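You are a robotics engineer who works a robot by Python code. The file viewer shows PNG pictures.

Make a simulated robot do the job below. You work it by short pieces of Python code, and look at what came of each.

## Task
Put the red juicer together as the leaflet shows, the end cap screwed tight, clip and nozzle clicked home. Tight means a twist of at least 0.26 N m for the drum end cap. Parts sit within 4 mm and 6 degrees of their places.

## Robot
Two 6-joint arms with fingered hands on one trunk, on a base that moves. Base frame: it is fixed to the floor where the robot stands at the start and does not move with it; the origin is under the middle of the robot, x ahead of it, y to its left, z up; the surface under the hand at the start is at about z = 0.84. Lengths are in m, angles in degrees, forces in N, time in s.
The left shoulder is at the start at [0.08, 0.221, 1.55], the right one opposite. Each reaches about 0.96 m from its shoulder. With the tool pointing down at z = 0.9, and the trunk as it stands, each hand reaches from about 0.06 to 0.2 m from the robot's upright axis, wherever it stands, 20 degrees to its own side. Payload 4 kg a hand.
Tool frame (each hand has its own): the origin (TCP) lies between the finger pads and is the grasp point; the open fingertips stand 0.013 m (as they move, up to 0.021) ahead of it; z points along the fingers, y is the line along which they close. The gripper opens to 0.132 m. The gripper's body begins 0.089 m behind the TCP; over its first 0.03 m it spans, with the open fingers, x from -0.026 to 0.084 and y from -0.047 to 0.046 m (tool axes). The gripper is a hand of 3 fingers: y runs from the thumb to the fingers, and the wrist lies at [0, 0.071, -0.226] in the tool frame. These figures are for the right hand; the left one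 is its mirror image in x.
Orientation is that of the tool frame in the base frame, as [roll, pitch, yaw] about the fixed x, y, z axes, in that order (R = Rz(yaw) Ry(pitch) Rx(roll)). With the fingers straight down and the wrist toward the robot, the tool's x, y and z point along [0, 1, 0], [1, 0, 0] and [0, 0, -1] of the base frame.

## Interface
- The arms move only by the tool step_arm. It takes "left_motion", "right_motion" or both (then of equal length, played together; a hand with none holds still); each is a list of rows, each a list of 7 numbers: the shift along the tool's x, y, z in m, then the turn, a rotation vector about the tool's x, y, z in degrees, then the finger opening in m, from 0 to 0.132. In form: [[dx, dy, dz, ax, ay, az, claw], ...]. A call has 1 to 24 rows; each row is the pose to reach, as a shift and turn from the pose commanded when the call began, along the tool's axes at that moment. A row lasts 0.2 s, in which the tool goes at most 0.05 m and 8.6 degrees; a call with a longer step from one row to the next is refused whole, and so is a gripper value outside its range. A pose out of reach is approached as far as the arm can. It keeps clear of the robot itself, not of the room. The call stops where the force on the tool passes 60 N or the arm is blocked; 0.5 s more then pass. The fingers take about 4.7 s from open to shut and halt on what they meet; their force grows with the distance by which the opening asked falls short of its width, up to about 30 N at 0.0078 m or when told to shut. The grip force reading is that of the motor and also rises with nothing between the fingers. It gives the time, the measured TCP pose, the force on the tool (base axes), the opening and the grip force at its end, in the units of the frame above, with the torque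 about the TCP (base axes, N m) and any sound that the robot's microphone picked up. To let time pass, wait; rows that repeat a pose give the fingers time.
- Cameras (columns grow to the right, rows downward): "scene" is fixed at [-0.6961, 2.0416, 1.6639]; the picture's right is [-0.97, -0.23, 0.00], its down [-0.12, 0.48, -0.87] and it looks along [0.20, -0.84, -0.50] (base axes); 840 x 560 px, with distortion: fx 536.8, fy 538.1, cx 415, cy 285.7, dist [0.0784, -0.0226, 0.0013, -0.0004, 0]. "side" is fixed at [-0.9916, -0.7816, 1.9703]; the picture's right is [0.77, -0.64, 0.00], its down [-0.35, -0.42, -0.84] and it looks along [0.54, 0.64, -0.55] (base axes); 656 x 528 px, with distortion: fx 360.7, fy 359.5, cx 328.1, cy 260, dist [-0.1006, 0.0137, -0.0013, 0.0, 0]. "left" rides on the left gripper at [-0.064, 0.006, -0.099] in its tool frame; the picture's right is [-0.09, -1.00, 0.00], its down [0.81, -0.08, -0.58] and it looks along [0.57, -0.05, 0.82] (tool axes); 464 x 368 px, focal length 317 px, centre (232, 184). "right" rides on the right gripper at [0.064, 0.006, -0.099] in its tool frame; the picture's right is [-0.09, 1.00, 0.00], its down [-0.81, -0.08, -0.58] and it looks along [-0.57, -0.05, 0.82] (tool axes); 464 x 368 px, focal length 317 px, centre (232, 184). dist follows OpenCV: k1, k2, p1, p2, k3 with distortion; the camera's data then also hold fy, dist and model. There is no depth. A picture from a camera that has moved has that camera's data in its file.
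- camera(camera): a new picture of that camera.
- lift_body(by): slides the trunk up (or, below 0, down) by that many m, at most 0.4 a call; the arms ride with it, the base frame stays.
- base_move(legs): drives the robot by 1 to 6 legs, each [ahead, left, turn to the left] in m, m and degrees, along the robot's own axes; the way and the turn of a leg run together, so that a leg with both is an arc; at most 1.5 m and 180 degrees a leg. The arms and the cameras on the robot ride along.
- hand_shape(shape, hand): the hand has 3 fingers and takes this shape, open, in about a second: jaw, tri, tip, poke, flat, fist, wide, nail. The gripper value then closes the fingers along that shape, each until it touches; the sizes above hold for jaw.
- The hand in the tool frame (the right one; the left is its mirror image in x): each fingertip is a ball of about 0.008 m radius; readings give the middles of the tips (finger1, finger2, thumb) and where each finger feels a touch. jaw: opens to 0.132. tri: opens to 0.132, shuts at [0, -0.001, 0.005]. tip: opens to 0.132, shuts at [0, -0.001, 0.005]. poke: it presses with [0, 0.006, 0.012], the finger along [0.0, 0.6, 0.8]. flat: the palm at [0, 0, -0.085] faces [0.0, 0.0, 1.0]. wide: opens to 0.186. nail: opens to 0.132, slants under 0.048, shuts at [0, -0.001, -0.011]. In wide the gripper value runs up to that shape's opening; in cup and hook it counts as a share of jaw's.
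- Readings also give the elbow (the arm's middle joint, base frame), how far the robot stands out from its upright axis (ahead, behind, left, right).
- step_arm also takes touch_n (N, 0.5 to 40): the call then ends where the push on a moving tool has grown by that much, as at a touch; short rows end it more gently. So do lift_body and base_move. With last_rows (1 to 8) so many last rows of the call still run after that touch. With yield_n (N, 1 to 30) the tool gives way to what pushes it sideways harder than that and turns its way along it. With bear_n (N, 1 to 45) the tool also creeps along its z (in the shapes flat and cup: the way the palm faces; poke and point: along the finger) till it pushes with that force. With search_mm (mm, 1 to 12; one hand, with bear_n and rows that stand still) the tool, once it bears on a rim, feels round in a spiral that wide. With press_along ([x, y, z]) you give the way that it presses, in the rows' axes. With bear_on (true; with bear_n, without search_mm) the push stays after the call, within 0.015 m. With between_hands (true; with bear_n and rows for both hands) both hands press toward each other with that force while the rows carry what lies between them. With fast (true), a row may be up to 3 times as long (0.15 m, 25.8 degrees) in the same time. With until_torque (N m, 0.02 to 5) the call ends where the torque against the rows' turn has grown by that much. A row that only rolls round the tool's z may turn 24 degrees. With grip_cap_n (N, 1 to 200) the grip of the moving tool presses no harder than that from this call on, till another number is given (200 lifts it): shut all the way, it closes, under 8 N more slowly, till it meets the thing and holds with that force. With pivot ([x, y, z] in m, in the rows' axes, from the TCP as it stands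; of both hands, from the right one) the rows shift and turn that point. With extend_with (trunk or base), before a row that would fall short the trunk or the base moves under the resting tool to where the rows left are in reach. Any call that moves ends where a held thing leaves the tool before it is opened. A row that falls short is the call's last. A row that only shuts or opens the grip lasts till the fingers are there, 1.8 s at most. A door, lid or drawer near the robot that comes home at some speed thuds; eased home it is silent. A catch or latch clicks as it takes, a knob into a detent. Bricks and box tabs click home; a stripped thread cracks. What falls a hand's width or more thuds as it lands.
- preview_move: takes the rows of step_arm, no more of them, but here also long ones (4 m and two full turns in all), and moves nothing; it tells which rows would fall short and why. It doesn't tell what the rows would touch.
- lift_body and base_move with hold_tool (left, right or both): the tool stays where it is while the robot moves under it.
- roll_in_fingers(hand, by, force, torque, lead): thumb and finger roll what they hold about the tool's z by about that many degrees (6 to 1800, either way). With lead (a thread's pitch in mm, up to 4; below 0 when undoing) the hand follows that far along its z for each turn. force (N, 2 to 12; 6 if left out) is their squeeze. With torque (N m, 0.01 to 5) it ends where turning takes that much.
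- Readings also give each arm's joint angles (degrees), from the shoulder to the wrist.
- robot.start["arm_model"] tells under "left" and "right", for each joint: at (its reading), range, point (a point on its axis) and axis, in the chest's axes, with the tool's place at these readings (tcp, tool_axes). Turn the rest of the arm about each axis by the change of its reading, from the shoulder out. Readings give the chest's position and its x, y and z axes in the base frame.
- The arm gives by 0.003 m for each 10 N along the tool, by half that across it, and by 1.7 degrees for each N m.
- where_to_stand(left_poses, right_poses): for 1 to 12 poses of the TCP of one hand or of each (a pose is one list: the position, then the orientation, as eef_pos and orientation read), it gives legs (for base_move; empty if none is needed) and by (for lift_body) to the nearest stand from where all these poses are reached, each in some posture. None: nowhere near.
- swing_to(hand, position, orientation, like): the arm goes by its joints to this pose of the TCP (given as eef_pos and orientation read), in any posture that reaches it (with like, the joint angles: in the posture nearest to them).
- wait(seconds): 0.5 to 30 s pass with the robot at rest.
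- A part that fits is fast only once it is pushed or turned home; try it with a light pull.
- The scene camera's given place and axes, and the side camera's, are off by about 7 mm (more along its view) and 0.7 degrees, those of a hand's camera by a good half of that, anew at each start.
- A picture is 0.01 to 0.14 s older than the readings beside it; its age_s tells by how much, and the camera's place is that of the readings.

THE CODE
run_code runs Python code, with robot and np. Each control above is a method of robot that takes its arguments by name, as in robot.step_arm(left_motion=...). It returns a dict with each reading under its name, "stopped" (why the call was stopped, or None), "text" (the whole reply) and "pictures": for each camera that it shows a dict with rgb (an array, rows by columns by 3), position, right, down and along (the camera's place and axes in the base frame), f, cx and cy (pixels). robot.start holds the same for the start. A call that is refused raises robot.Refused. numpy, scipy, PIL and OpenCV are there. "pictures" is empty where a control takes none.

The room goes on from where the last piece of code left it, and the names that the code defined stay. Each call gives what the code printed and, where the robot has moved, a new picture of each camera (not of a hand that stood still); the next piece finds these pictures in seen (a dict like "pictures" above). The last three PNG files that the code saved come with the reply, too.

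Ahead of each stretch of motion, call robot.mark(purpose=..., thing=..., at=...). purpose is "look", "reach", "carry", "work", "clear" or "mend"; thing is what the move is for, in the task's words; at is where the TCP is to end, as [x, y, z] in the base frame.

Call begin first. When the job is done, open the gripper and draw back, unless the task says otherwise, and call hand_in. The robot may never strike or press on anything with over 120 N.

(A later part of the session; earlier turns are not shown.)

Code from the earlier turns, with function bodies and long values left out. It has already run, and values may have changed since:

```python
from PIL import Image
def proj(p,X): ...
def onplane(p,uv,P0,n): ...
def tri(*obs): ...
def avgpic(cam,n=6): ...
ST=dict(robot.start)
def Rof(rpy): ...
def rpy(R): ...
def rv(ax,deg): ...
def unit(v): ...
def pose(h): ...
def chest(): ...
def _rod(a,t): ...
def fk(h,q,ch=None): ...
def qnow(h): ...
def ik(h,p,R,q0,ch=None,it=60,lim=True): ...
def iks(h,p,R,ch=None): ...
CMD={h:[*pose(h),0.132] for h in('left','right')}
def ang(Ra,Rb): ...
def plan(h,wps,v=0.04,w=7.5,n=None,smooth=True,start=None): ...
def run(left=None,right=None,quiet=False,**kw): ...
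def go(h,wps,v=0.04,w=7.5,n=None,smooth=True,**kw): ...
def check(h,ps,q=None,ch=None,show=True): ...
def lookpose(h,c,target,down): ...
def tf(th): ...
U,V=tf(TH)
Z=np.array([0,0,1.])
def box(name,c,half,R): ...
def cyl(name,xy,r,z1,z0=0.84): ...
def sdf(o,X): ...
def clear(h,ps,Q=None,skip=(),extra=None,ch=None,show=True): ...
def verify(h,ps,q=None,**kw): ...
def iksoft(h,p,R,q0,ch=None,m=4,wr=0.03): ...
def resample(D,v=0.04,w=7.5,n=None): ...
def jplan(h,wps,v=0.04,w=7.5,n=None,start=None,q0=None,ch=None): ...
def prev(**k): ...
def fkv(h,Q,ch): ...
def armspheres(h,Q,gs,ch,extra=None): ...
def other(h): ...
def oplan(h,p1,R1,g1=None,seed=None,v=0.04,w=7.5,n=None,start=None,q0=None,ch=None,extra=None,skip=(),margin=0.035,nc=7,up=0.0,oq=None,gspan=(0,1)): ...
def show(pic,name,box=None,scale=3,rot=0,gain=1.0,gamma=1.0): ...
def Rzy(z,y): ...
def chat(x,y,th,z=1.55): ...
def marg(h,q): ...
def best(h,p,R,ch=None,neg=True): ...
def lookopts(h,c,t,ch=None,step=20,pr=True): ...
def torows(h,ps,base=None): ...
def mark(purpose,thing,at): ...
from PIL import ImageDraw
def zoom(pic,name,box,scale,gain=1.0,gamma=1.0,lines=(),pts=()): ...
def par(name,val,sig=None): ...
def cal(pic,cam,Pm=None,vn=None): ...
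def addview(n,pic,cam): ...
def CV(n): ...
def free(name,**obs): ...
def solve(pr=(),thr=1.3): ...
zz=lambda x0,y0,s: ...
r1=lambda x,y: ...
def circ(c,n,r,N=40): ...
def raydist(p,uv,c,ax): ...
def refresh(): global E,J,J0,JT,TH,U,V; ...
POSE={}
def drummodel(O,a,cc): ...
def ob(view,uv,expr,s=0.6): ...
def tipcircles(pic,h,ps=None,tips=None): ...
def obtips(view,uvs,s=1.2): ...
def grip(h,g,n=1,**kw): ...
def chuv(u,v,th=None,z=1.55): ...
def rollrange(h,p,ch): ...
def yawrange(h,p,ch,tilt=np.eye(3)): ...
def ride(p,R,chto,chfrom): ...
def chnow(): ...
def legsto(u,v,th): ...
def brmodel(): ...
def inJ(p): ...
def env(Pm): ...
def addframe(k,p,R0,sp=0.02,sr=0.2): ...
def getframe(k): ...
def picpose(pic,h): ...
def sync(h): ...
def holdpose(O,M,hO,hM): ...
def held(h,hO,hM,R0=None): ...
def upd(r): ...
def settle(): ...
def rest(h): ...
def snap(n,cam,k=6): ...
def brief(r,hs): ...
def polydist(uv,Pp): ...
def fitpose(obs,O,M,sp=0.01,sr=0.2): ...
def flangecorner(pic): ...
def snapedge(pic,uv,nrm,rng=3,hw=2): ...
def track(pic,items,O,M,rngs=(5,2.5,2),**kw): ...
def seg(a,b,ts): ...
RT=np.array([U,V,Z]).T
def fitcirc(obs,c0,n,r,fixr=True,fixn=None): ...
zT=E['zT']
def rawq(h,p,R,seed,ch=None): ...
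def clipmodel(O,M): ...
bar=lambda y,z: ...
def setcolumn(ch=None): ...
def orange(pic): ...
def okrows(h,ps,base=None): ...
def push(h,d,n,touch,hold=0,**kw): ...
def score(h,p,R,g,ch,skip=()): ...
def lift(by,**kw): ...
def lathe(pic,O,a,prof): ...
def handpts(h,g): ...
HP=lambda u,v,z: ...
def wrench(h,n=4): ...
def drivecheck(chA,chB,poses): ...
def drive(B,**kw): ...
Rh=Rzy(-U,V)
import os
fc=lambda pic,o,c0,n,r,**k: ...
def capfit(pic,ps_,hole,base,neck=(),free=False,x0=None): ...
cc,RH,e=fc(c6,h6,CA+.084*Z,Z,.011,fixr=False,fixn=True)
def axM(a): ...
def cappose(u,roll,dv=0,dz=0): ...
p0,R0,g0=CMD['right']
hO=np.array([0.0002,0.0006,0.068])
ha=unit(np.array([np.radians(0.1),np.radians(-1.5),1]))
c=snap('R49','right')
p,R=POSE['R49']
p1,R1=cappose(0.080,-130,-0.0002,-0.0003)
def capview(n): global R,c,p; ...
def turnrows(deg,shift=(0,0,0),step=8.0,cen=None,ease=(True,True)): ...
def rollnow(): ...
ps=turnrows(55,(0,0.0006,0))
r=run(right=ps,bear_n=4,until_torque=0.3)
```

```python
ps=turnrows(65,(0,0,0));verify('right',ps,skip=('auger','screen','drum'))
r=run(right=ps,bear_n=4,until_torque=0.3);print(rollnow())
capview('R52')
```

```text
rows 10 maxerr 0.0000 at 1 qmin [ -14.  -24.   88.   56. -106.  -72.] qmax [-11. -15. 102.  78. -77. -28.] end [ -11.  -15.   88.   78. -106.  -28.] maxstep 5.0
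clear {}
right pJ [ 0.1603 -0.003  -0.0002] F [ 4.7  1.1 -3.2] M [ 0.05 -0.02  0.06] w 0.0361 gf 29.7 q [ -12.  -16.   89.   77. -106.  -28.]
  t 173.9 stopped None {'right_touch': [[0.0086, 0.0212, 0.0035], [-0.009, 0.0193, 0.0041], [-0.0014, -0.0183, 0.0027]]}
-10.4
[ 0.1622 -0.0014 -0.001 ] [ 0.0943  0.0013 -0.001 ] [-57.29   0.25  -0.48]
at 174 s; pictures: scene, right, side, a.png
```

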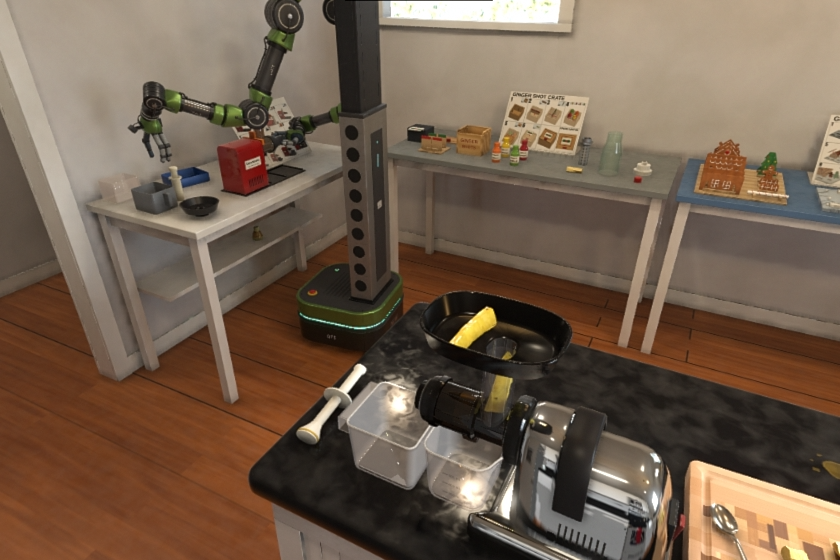

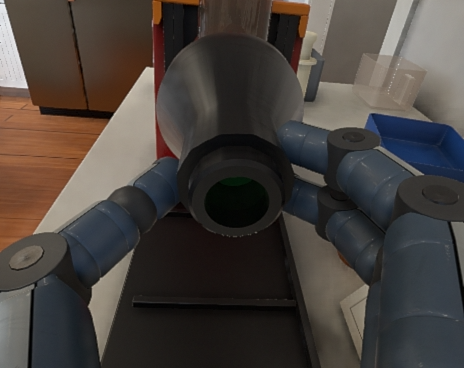

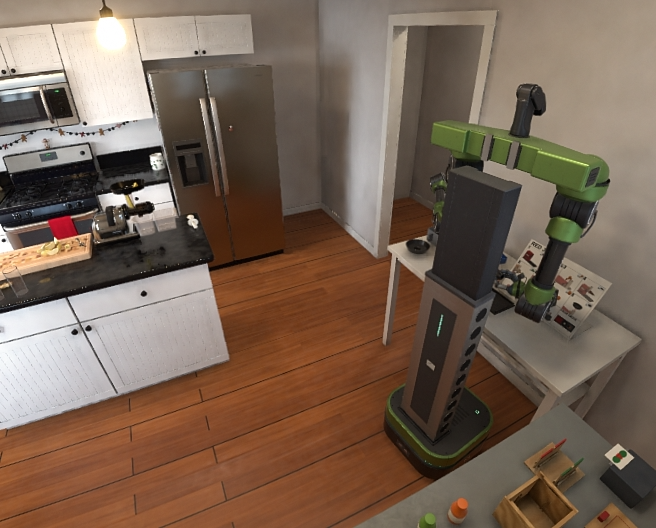

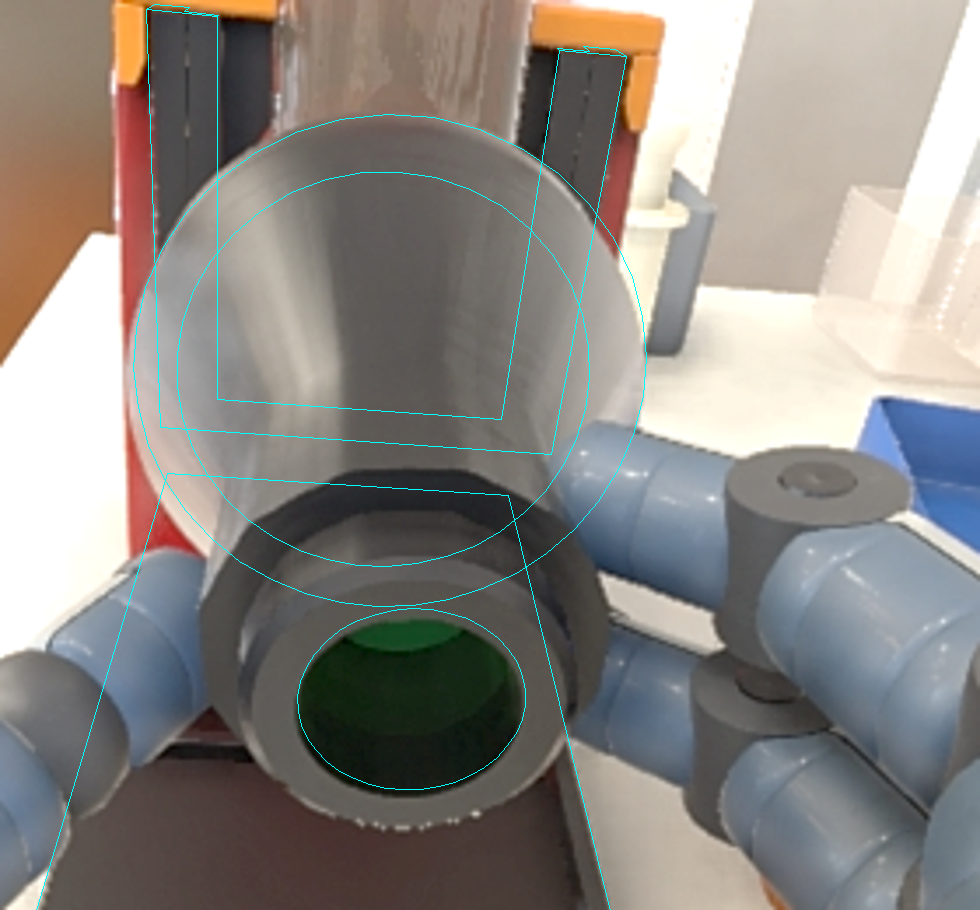

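```python
p0,R0,g0=CMD['right']
pt=p0+RT@np.array([0.002,0,-0.0004])
r=run(right=[(pt,R0,g0)]*4)
print(inJ(rest('right')[0]))
```

```text
right pJ [ 0.1607 -0.0028 -0.0001] F [ 0.7 -0.3 -2.1] M [ 0.05 -0.06  0.13] w 0.0361 gf 29.8 q [ -11.  -16.   89.   78. -106.  -28.]
  t 174.8 stopped None {'right_touch': [[0.0082, 0.0207, 0.0039], [-0.009, 0.0193, 0.0035], [-0.0004, -0.0188, 0.0029]]}
[ 0.1623 -0.0017 -0.001 ]
at 175 s; pictures: scene, side
```

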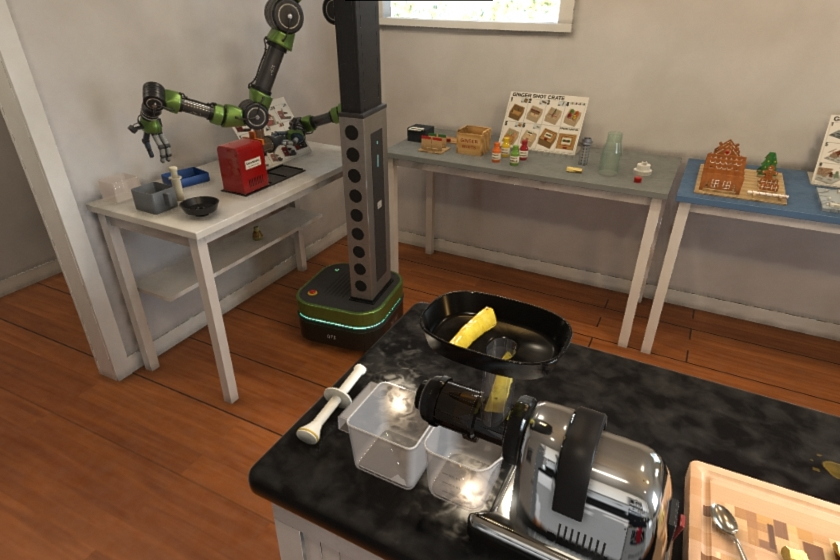

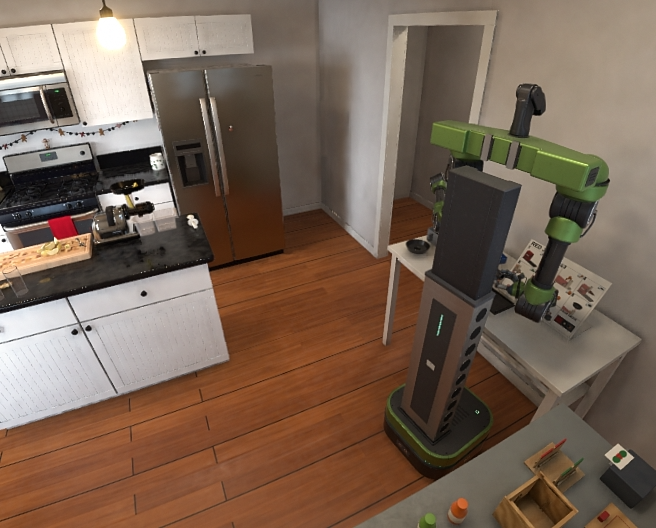

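```python
p0,R0,g0=CMD['right']
pt=p0+RT@np.array([0.0016,0,0])
r=run(right=[(pt,R0,g0)]*4)
print(inJ(rest('right')[0]))
```

```text
right pJ [ 0.1624 -0.0001 -0.0009] F [-2.4  0.1 -2.3] M [ 0.02 -0.    0.12] w 0.0362 gf 29.9 q [ -11.  -16.   89.   78. -106.  -28.]
  t 175.7 stopped None {'right_touch': [[0.0094, 0.0217, 0.0035], [-0.009, 0.0197, 0.0043], [-0.0013, -0.0193, 0.0027]]}
[ 0.1623 -0.0004  0.0007]
at 176 s; pictures: scene, side
```

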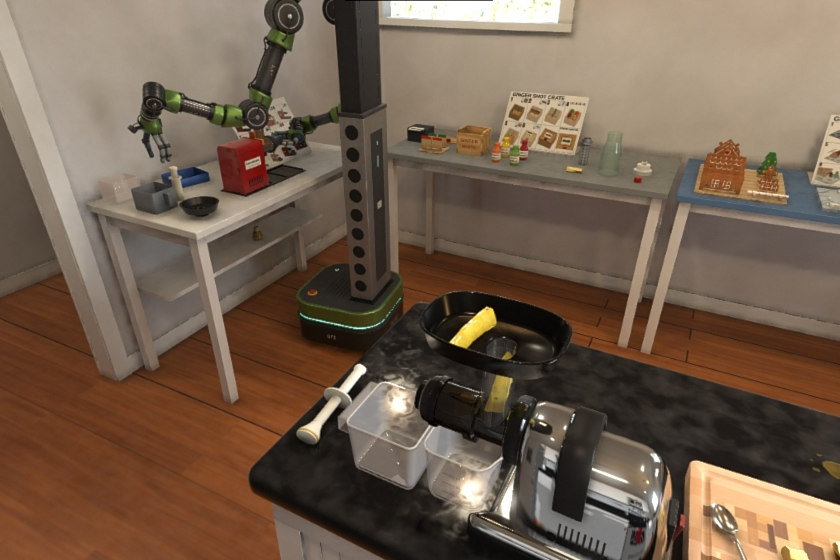

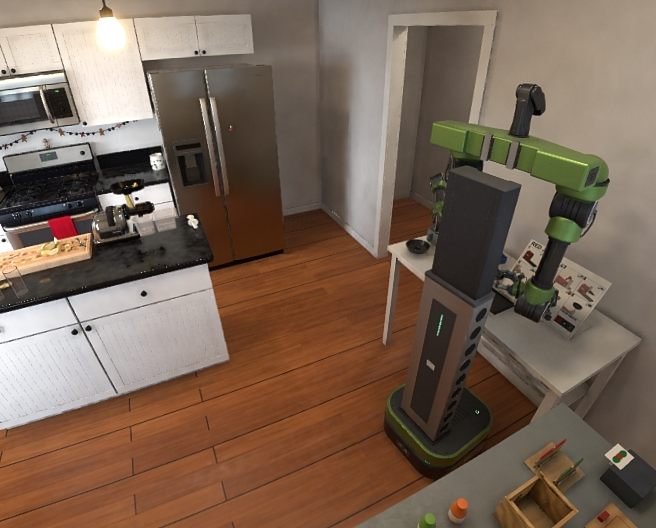

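```python
p0,R0,g0=CMD['right']
cen=p0+R0@(hO-ha*0.068)+RT@np.array([-0.0013,0,-0.0006]);print(inJ(cen))
GO=np.array([0.0002,0.0015,0])
def rollpose(a,cen): R_=Rh@rv(Z,a);return cen-R_@GO,R_
r=run(right=[(p0,R0,0.052)])
angs=[-15,-33,-55,-77,-99,-119,-130]
ps=[(*rollpose(a,cen),0.052) for a in angs]
try:
    r=run(right=ps)
except robot.Refused as e: print('refused',e)
def capview2(n):
    global c,p,R
    c=snap(n,'right');p,R=POSE[n];print(inJ(p),np.degrees(RT.T@R[:,2]).round(2))
    O=p+R@(GO+[0,0,0.068])
    zoom(c,'a.png',(120,0,400,260),3.5,gain=1.8,gamma=0.7,lines=[circ(O-R[:,2]*h,R[:,2],r_) for h,r_ in((.004,.04),(.074,.0215),(.084,RH))]+[x for x in brmodel() if len(x)<30][:6])
capview2('R53')
```

```text
[ 0.1646  0.001  -0.0015]
right pJ [ 0.1614 -0.0025 -0.0013] F [-0.8 -0.  -1.1] M [ 0.02 -0.03  0.01] w 0.0517 gf 0.0 q [ -11.  -16.   89.   78. -106.  -28.]
  t 176.9 stopped None {}
right pJ [ 0.16    0.001  -0.0004] F [ 0.3  0.8 -0.9] M [ 0.   -0.01  0.02] w 0.0517 gf 0.0 q [ -25.  -32.  106.   59.  -30. -118.]
  t 178.9 stopped None {}
[ 0.1614  0.0011 -0.0006] [-57.29   0.26   0.38]
at 179 s; pictures: scene, right, side, a.png
```

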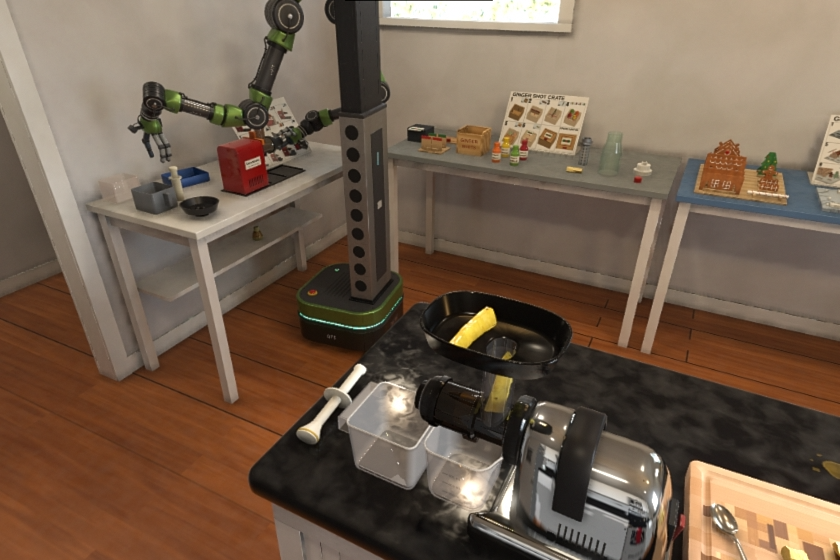

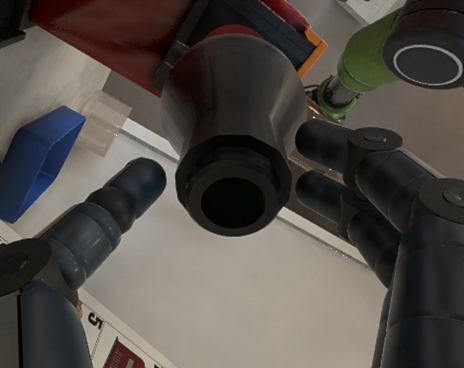

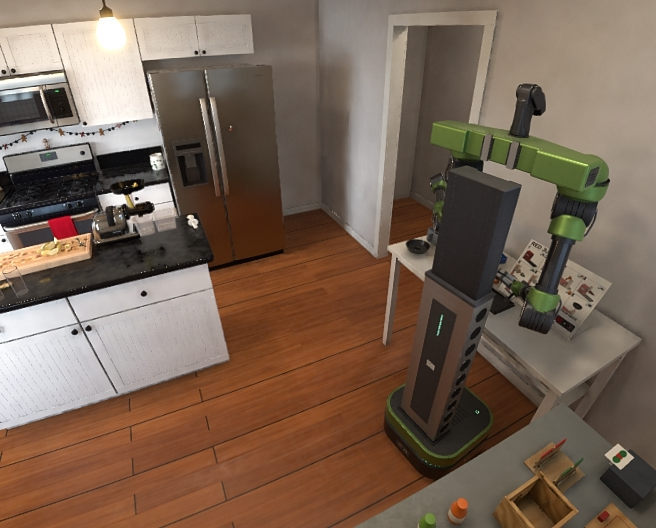

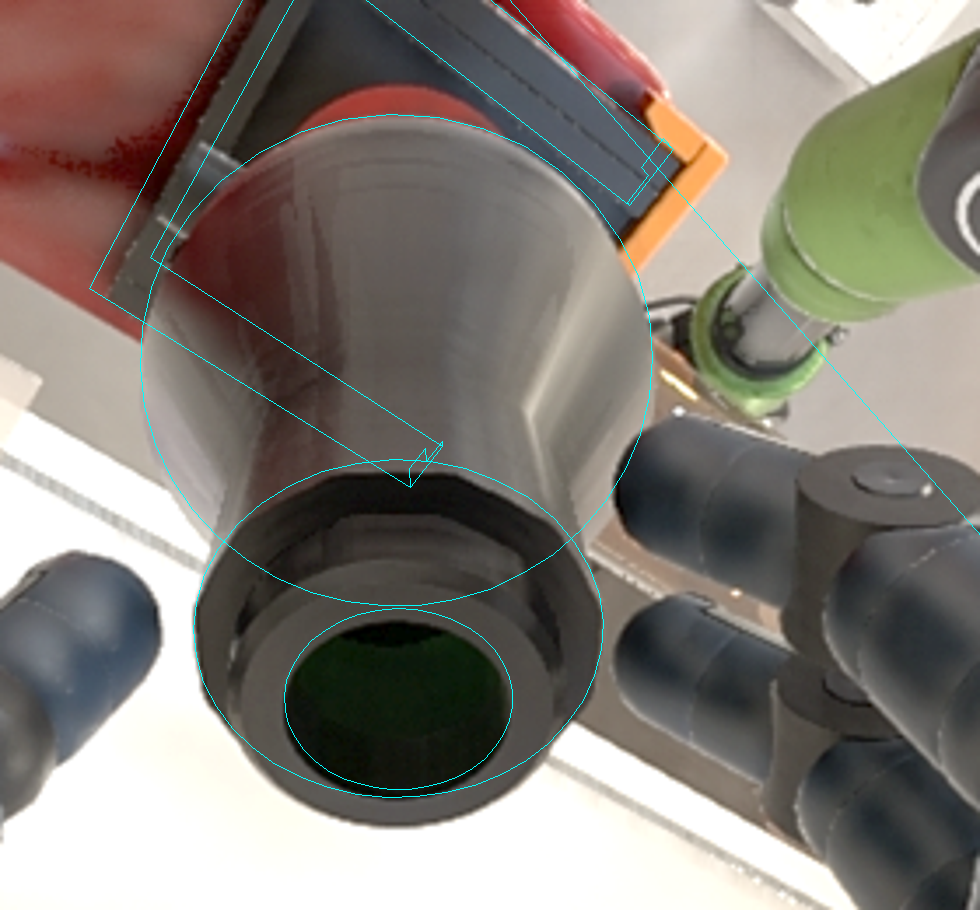

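```python
def stroke(a0=-130,a1=-10,lead=0.001,ut=0.2):
    global cen
    p0,R0,_=CMD['right'];r=run(right=[(p0,R0,0.028)])
    n=int(np.ceil((a1-a0)/8.5))+1;sp=np.ones(n);sp[0]=sp[-1]=.5;ts=np.cumsum(sp)/sp.sum()
    r=run(right=[(*rollpose(a0+(a1-a0)*t,cen-U*lead*t),0.028) for t in ts],until_torque=ut)
    if not r['stopped']: cen=cen-U*lead
    print('roll',rollnow());return r
def windback():
    p0,R0,_=CMD['right'];run(right=[(p0,R0,0.052)],quiet=True)
    return run(right=[(*rollpose(a,cen),0.052) for a in [-20,-40,-62,-84,-106,-123,-130]])
r=stroke()
print(inJ(rest('right')[0]))
```

```text
right pJ [ 0.1601  0.0017 -0.0016] F [-0.9  0.2  0.2] M [-0.03  0.04  0.01] w 0.0359 gf 30.2 q [ -25.  -32.  106.   60.  -30. -118.]
  t 180.3 stopped None {'right_touch': [[0.0091, 0.0206, 0.0046], [-0.0089, 0.0199, 0.0041], [0.0007, -0.0177, 0.0033]]}
right pJ [ 0.1593  0.0002 -0.0008] F [-2.9 -2.1  0.8] M [0.05 0.   0.  ] w 0.0359 gf 30.0 q [ -11.  -15.   87.   78. -108.  -28.]
  t 184.0 stopped None {'right_touch': [[0.0085, 0.0205, 0.0037], [-0.0097, 0.0201, 0.0035], [-0.0004, -0.0186, 0.0026]]}
roll -9.5
[ 0.1604 -0.0015 -0.0016]
at 184 s; pictures: scene, right, side
```

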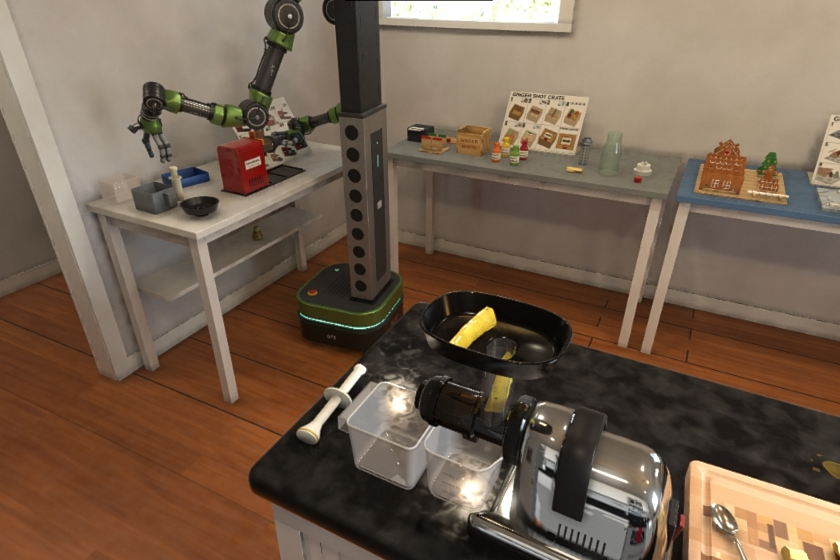

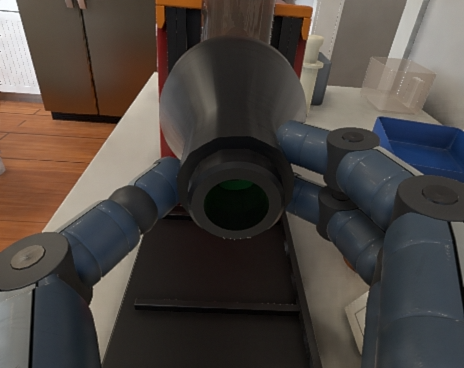

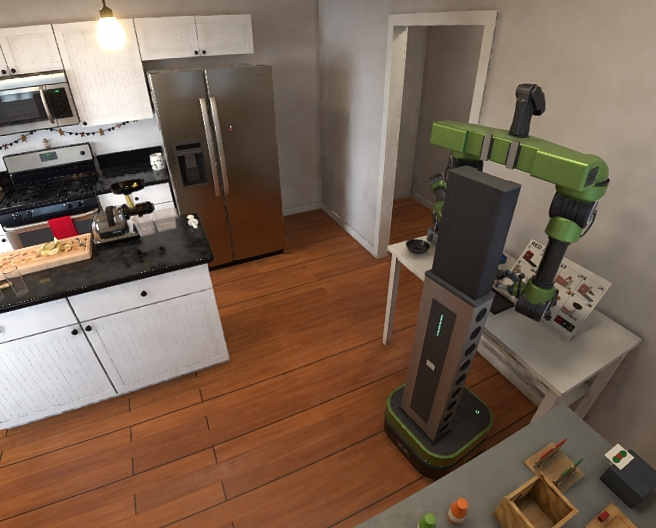

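```python
c=snap('R54','right')
cen=cen+RT@np.array([-0.0007,-0.0002,0])
windback();r=stroke(lead=0.0016)
print(inJ(rest('right')[0]))
```

```text
right pJ [ 0.1596  0.0018 -0.0022] F [-0.2 -0.5 -0.2] M [-0.03 -0.02  0.  ] w 0.0518 gf 0.0 q [ -25.  -32.  106.   58.  -30. -117.]
  t 187.0 stopped None {}
right pJ [ 0.1593  0.0024 -0.0022] F [-0.2  0.2  0. ] M [-0.06  0.06  0.08] w 0.0359 gf 29.9 q [ -25.  -32.  106.   59.  -30. -117.]
  t 188.5 stopped None {'right_touch': [[0.009, 0.0197, 0.0049], [-0.0095, 0.0209, 0.0041], [0.0002, -0.0196, 0.0035]]}
right pJ [ 0.1591 -0.0007 -0.0003] F [-0.1 -0.8  0.8] M [0.02 0.   0.02] w 0.0358 gf 29.8 q [ -12.  -15.   87.   78. -107.  -28.]
  t 192.2 stopped None {'right_touch': [[0.0083, 0.0216, 0.0048], [-0.0095, 0.0204, 0.0039], [-0.0002, -0.0177, 0.0037]]}
roll -9.6
[ 0.159  -0.0013 -0.    ]
at 192 s; pictures: scene, side
```

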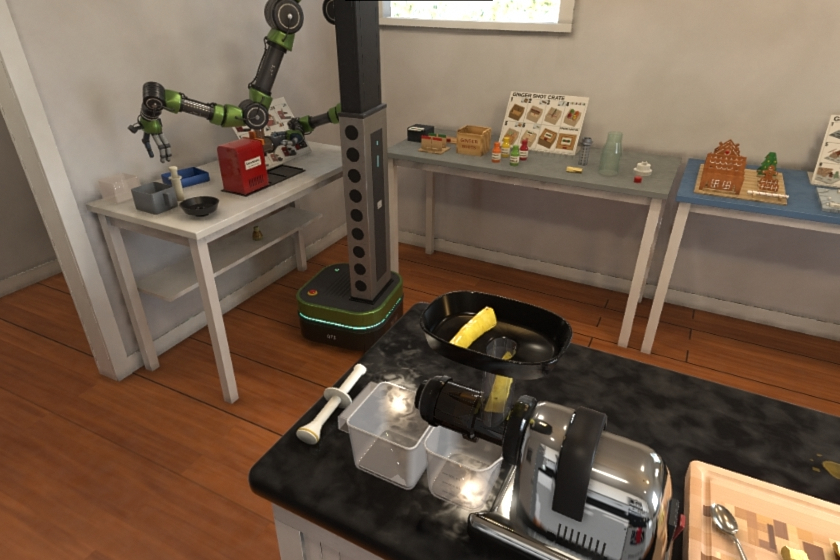

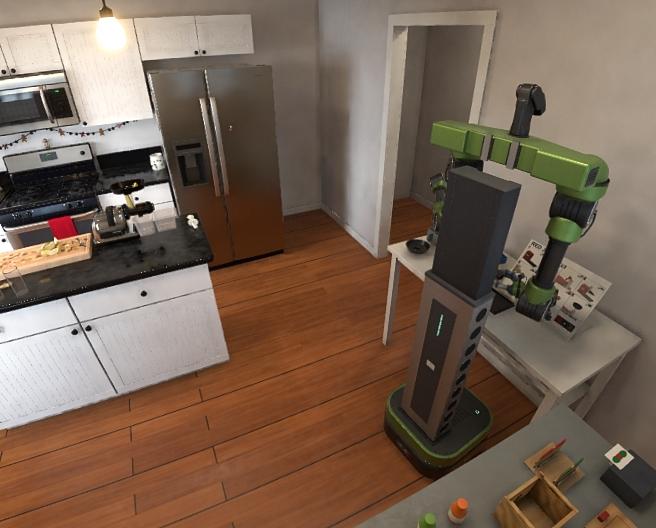

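```python
windback();r=stroke(lead=0.0015)
print(inJ(rest('right')[0]))
if not r['stopped'] and (RT.T@r['right_moment'])[0]<0.12 and np.abs(r['right_wrist_force']).max()<5:
    windback();r=stroke(lead=0.0015)
    print(inJ(rest('right')[0]))
```

```text
right pJ [ 0.1582  0.0013 -0.0011] F [-1.  -0.1 -0.6] M [-0.02 -0.   -0.01] w 0.052 gf 0.1 q [ -25.  -32.  106.   58.  -30. -116.]
  t 195.6 stopped None {}
right pJ [ 0.1577  0.0012 -0.0013] F [-0.2 -0.   0.2] M [-0.02  0.06  0.03] w 0.0355 gf 20.7 q [ -25.  -32.  106.   58.  -30. -116.]
  t 197.2 stopped None {'right_touch': [[0.0092, 0.0197, 0.0058], [-0.009, 0.0199, 0.0047], [-0.0005, -0.0192, 0.0029]]}
right pJ [ 0.1569 -0.0008 -0.001 ] F [0.4 0.1 0.4] M [ 0.05 -0.05  0.  ] w 0.0353 gf 26.9 q [ -12.  -15.   87.   78. -107.  -28.]
  t 201.1 stopped None {'right_touch': [[0.008, 0.0196, 0.004], [-0.0096, 0.0192, 0.005], [0.0004, -0.0185, 0.0026]]}
roll -9.6
[ 0.1582 -0.0011 -0.001 ]
right pJ [ 0.1574  0.0017 -0.0029] F [ 0.2 -0.3 -0.1] M [ 0.01 -0.03  0.01] w 0.0513 gf 0.0 q [ -26.  -32.  106.   58.  -29. -116.]
  t 204.3 stopped None {}
right pJ [ 0.1569  0.0019 -0.0029] F [-0.8  0.   0. ] M [0.01 0.02 0.06] w 0.034 gf 16.8 q [ -26.  -32.  105.   58.  -29. -116.]
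  t 205.7 stopped None {'right_touch': [[0.0098, 0.0209, 0.0047], [-0.0089, 0.0201, 0.0051], [-0.0001, -0.0179, 0.0029]]}
right pJ [ 0.1557 -0.0014 -0.0005] F [-0.2 -0.  -0.6] M [ 0.07 -0.01  0.06] w 0.0332 gf 21.7 q [ -12.  -15.   87.   78. -107.  -28.]
  t 209.5 stopped None {'right_touch': [[0.0092, 0.0218, 0.0051], [-0.0094, 0.02, 0.0046], [-0.0005, -0.0179, 0.0041]]}
roll -9.7
[ 0.1565 -0.0016 -0.0005]
at 210 s; pictures: scene, side
```

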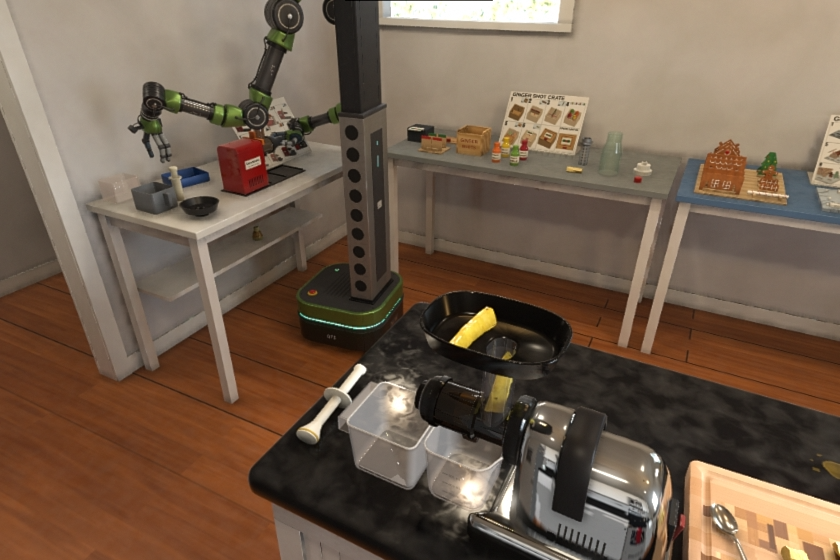

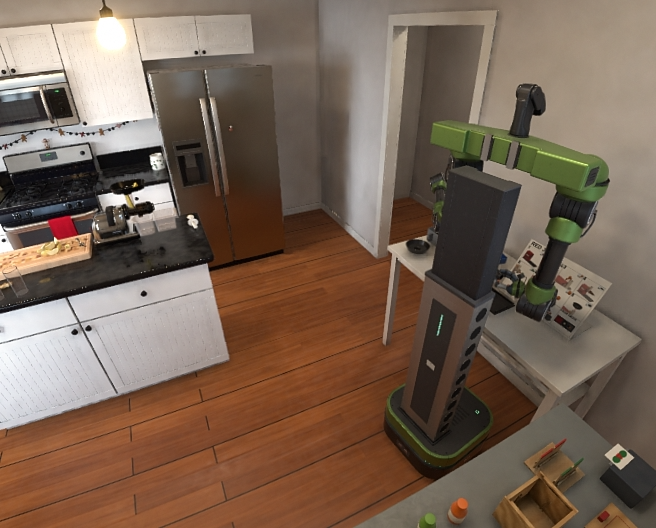

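```python
capview2('R55');print(ST['right_fingertips'])
c4=CV('R54')
a=np.hstack([c4['rgb'][:280,120:400],c['rgb'][:280,120:400]])
Image.fromarray((np.clip(a/255*1.8,0,1)**.7*255).astype(np.uint8)).resize((1680,840),Image.BICUBIC).save('b.png')
```

```text
[ 0.1565 -0.0016 -0.0005] [-57.29   0.41   0.38]
[[0.0124, 0.0248, 0.0049], [-0.0123, 0.0237, 0.0056], [0.0, -0.0243, 0.0034]]
at 210 s; pictures: a.png, b.png
```

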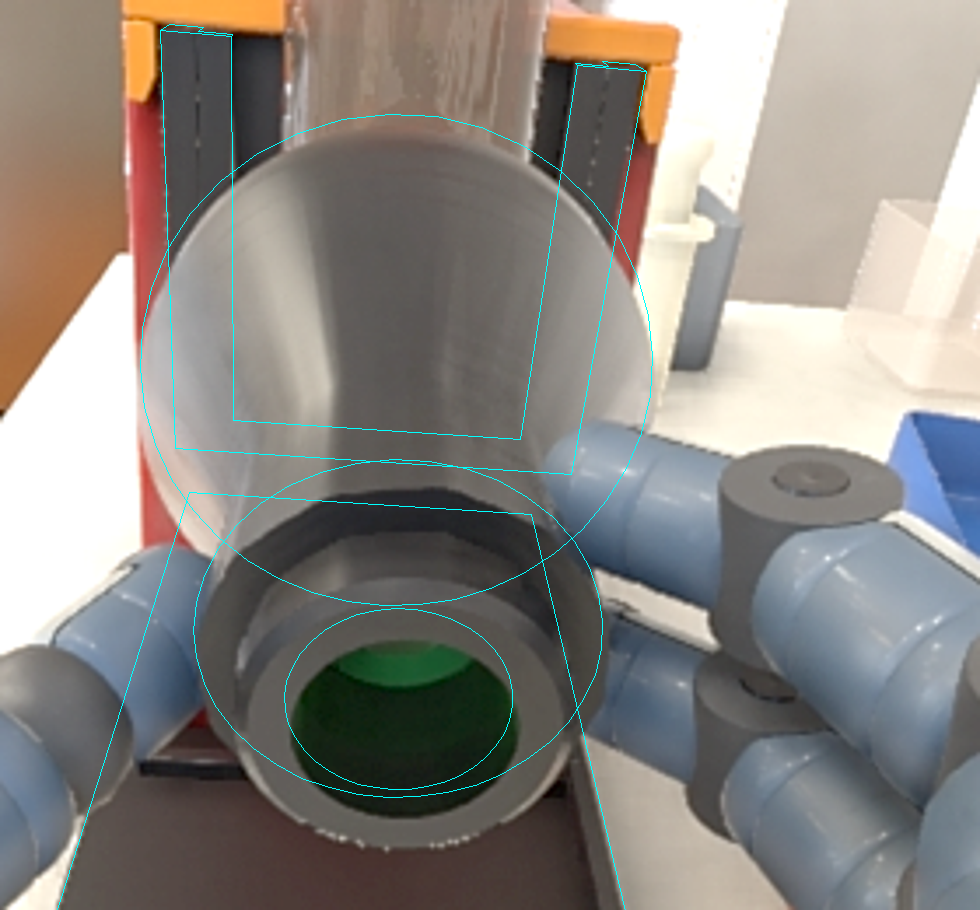

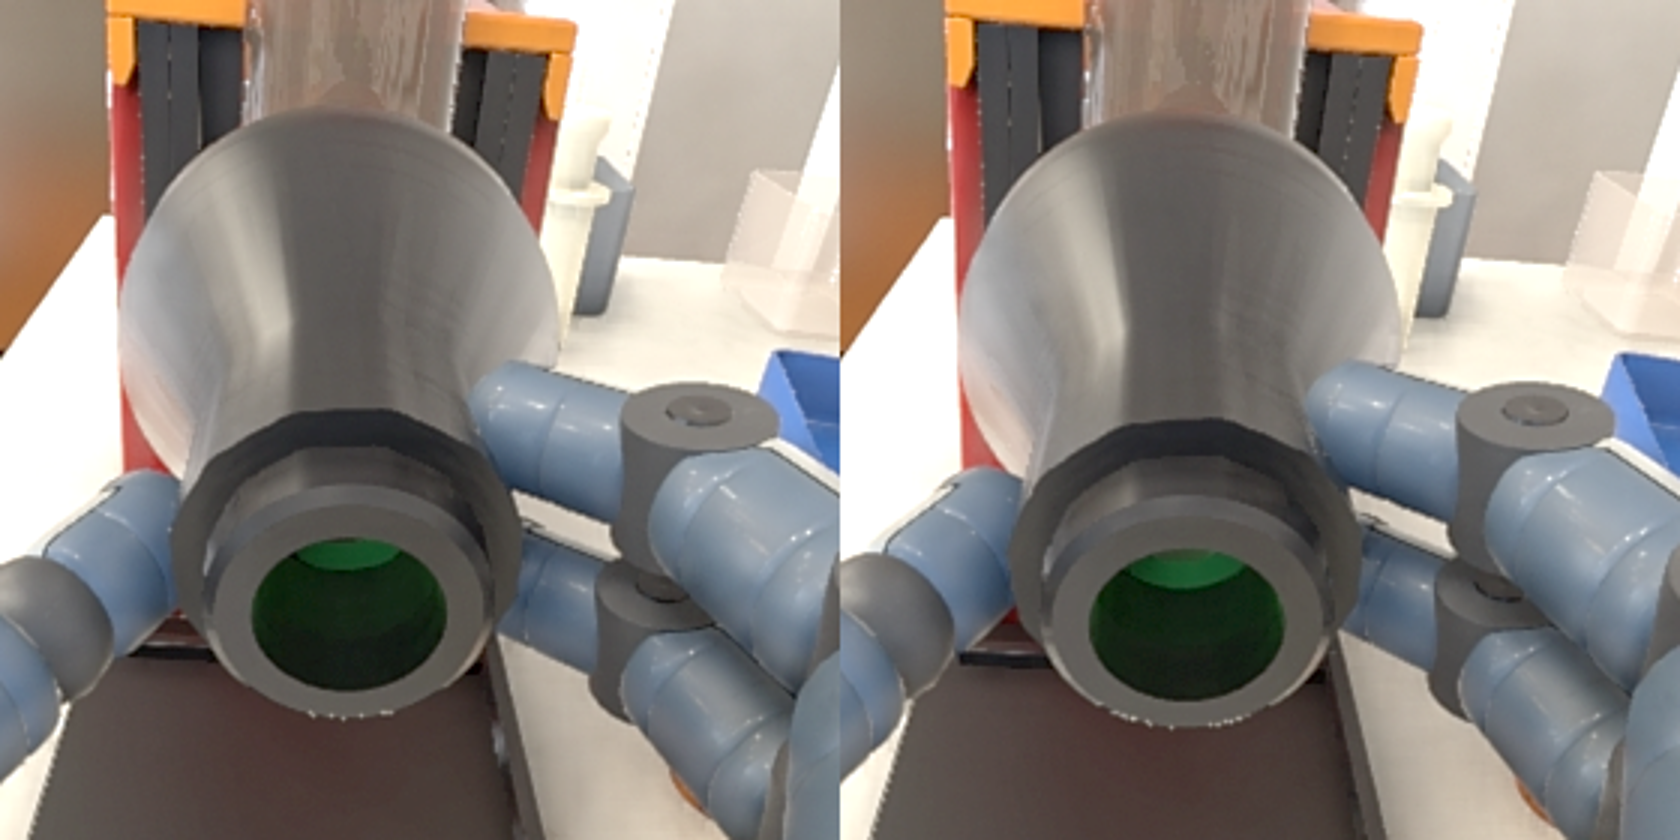

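```python
def stroke(a0=-130,a1=-10,lead=0.001,ut=0.2,g=0.022):
    global cen
    p0,R0,_=CMD['right'];r=run(right=[(p0,R0,g)])
    n=int(np.ceil((a1-a0)/8.5))+1;sp=np.ones(n);sp[0]=sp[-1]=.5;ts=np.cumsum(sp)/sp.sum()
    r=run(right=[(*rollpose(a0+(a1-a0)*t,cen-U*lead*t),g) for t in ts],until_torque=ut)
    if not r['stopped']: cen=cen-U*lead
    print('roll',rollnow());return r
cen=cen+RT@np.array([0.0012,0,0])
windback();r=stroke(lead=0.0012)
print(inJ(rest('right')[0]))
```

```text
right pJ [ 0.1569  0.0014 -0.0025] F [ 0.2 -0.1  0.7] M [ 0.04  0.05 -0.01] w 0.0521 gf 0.0 q [ -26.  -32.  106.   58.  -29. -116.]
  t 212.7 stopped None {}
right pJ [ 0.1573  0.002  -0.0019] F [-0.6  0.1 -0.1] M [0.01 0.08 0.03] w 0.0351 gf 30.1 q [ -26.  -32.  106.   58.  -29. -116.]
  t 213.9 stopped None {'right_touch': [[0.0085, 0.0196, 0.0051], [-0.0092, 0.0187, 0.0049], [0.0001, -0.019, 0.0026]]}
right pJ [ 0.154   0.     -0.0011] F [ 1.9 -0.9 -0.5] M [-0.16 -0.01 -0.04] w 0.0351 gf 30.3 q [ -13.  -16.   90.   73. -104.  -34.]
  t 217.6 stopped stopped in row 16 (right hand): the torque grew by the amount asked; the commanded pose is now the measured one {'right_touch': [[0.0085, 0.02, 0.0048], [-0.0091, 0.0195, 0.0051], [0.0004, -0.0185, 0.0029]]}
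roll -18.6
[ 0.1556 -0.0017 -0.0011]
at 218 s; pictures: scene, right, side
```

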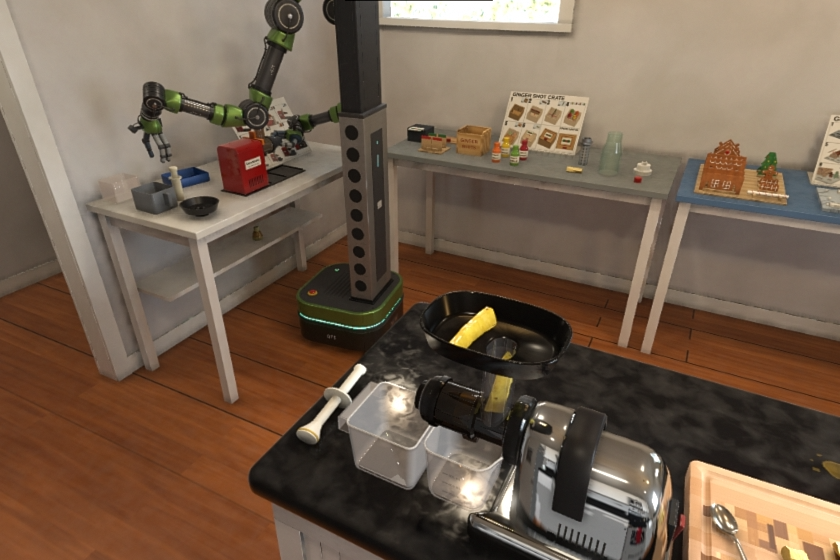

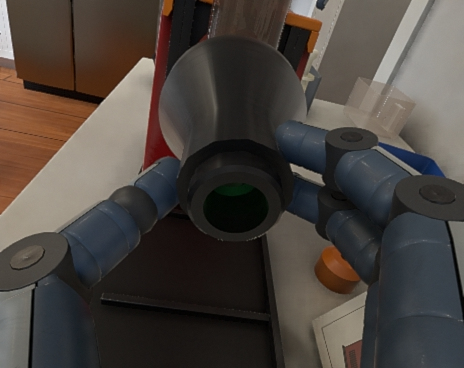

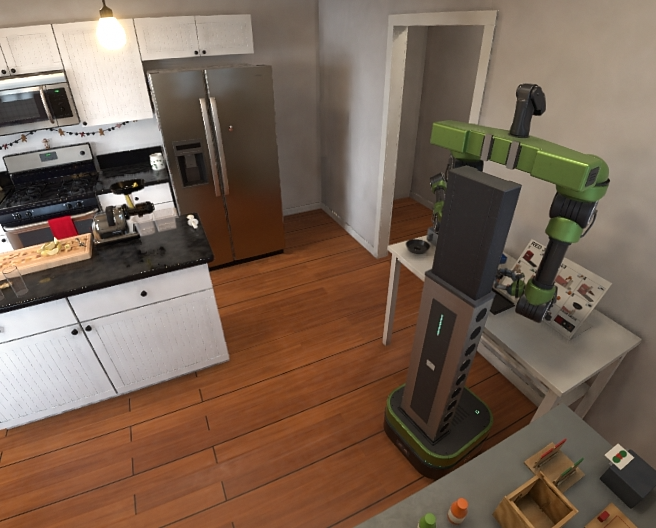

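```python
c=snap('R56','right')
def tighten(deg,n):
    p0,R0,g=CMD['right'];ce=p0+R0@GO;ps=[]
    for t in np.linspace(0,1,n+1)[1:]:
        R_=R0@rv(Z,deg*t);ps.append((ce-R_@GO,R_,g))
    r=run(right=ps,until_torque=0.65);print('roll',rollnow());return r
r=tighten(6,3)
```

```text
right pJ [ 0.1544  0.0001 -0.0016] F [-1.5 -0.8  0.4] M [ 0.37 -0.01 -0.02] w 0.0351 gf 29.9 q [ -12.  -15.   88.   76. -105.  -31.]
  t 218.6 stopped None {'right_touch': [[0.0091, 0.0206, 0.005], [-0.0091, 0.0181, 0.0051], [-0.0004, -0.0194, 0.0028]]}
roll -13.5
at 219 s; pictures: scene, right, side
```

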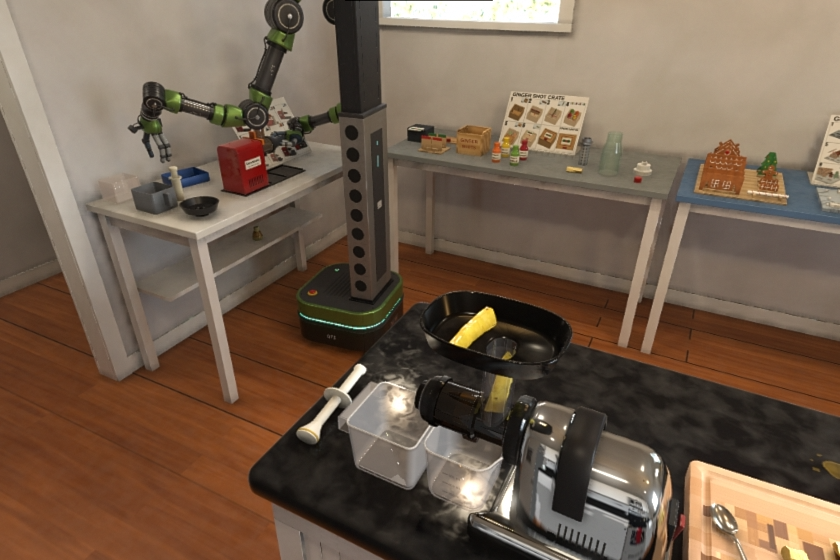

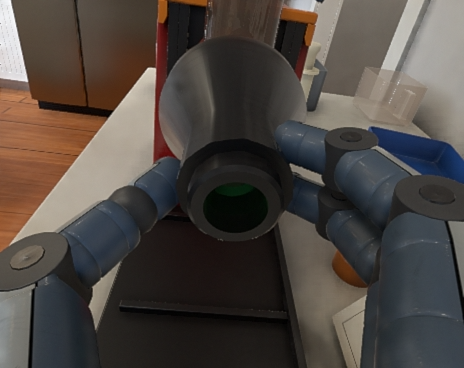

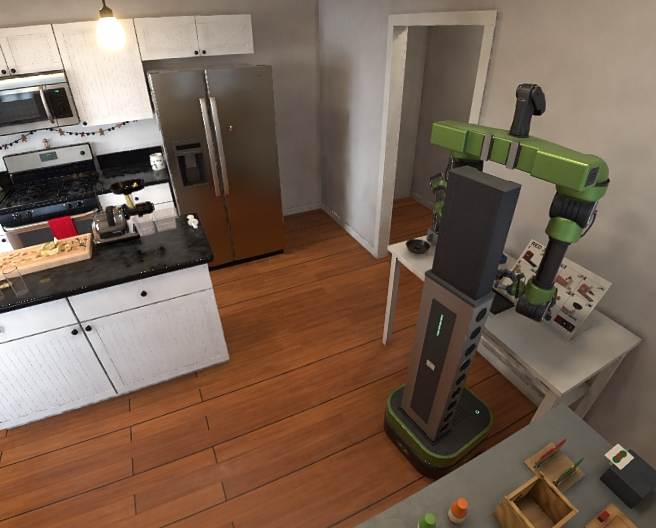

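```python
F,M=wrench('right',4)
c=snap('R57','right');c4=CV('R56')
a=np.hstack([c4['rgb'][100:260,150:330],c['rgb'][100:260,150:330]])
Image.fromarray((np.clip(a/255*2.2,0,1)**.7*255).astype(np.uint8)).resize((1440,640),Image.BICUBIC).save('b.png')
```

```text
F [-0.85 -0.55  0.01] M [0.376 0.013 0.003]
at 221 s; pictures: scene, side, b.png
```

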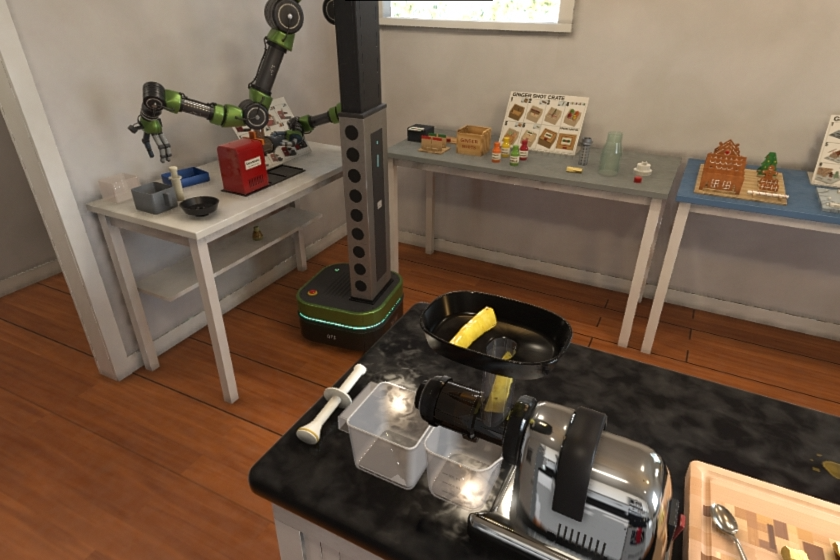

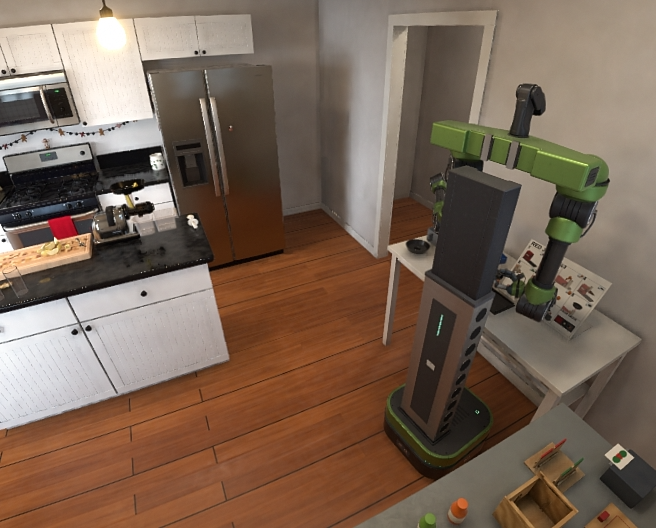

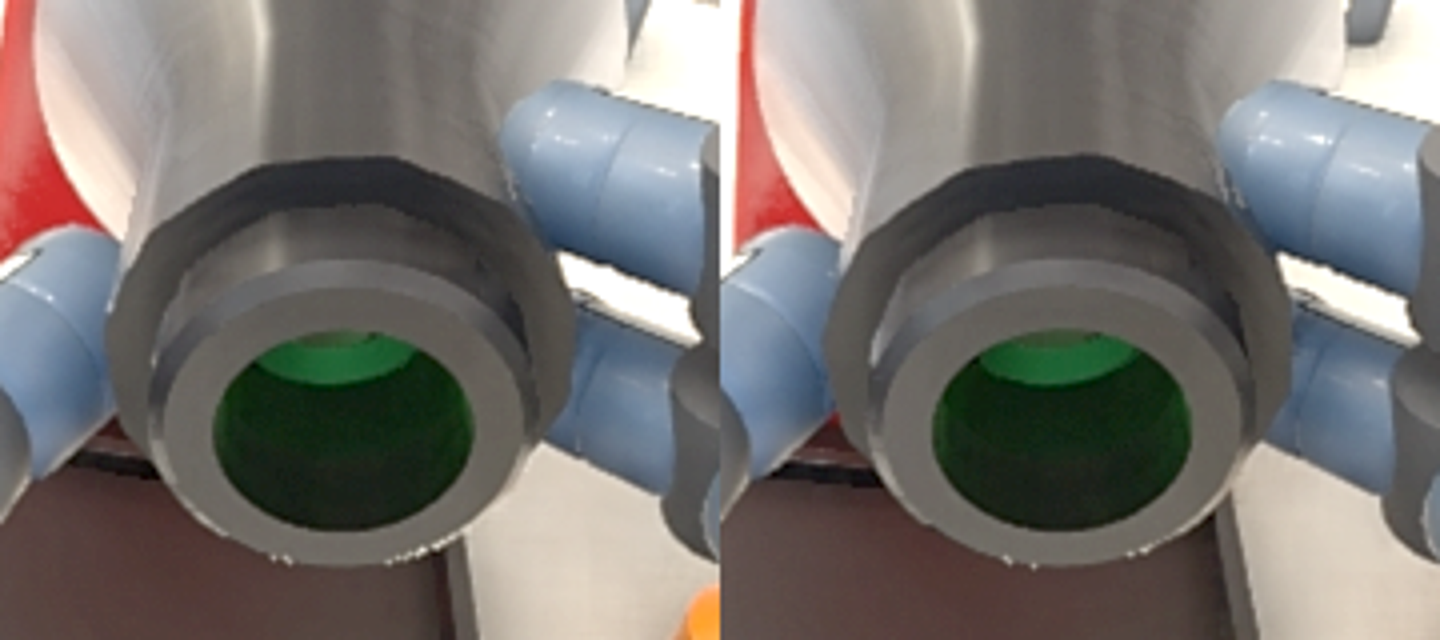

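```python
def sheet(names,X,hw,scale,name,linesf=None,gain=1.5,gamma=0.8,cols=4):
    ims=[];bx={}
    for n in names:
        pc=CV(n);uv=proj(pc,X)[0];b=(int(uv[0]-hw),int(uv[1]-hw),int(uv[0]-hw)+2*hw,int(uv[1]-hw)+2*hw);bx[n]=b
        zoom(pc,'/tmp/t.png',b,scale,gain=gain,gamma=gamma,lines=linesf(pc) if linesf else []);im=Image.open('/tmp/t.png').copy();ImageDraw.Draw(im).text((3,3),n,fill=(255,0,255));ims.append(im)
    s=int(2*hw*scale);rows=(len(ims)+cols-1)//cols;W=Image.new('RGB',(s*min(cols,len(ims)),s*rows))
    for i,im in enumerate(ims): W.paste(im,(s*(i%cols),s*(i//cols)))
    os.remove('/tmp/t.png');W.save(name)
    def back(x,y):
        i=int(x//s)+cols*int(y//s);n=names[i];return CV(n),(bx[n][0]+(x%s)/scale,bx[n][1]+(y%s)/scale)
    return back
NO=np.r_[E['noz'][:2],zT]
bk=sheet(['R40','R44','R51','R56'],NO+0.012*Z,32,6,'a.png',lambda pc:[circ(NO,Z,.02),circ(NO+.024*Z,Z,.004)])
```

```text
at 221 s; pictures: a.png
```

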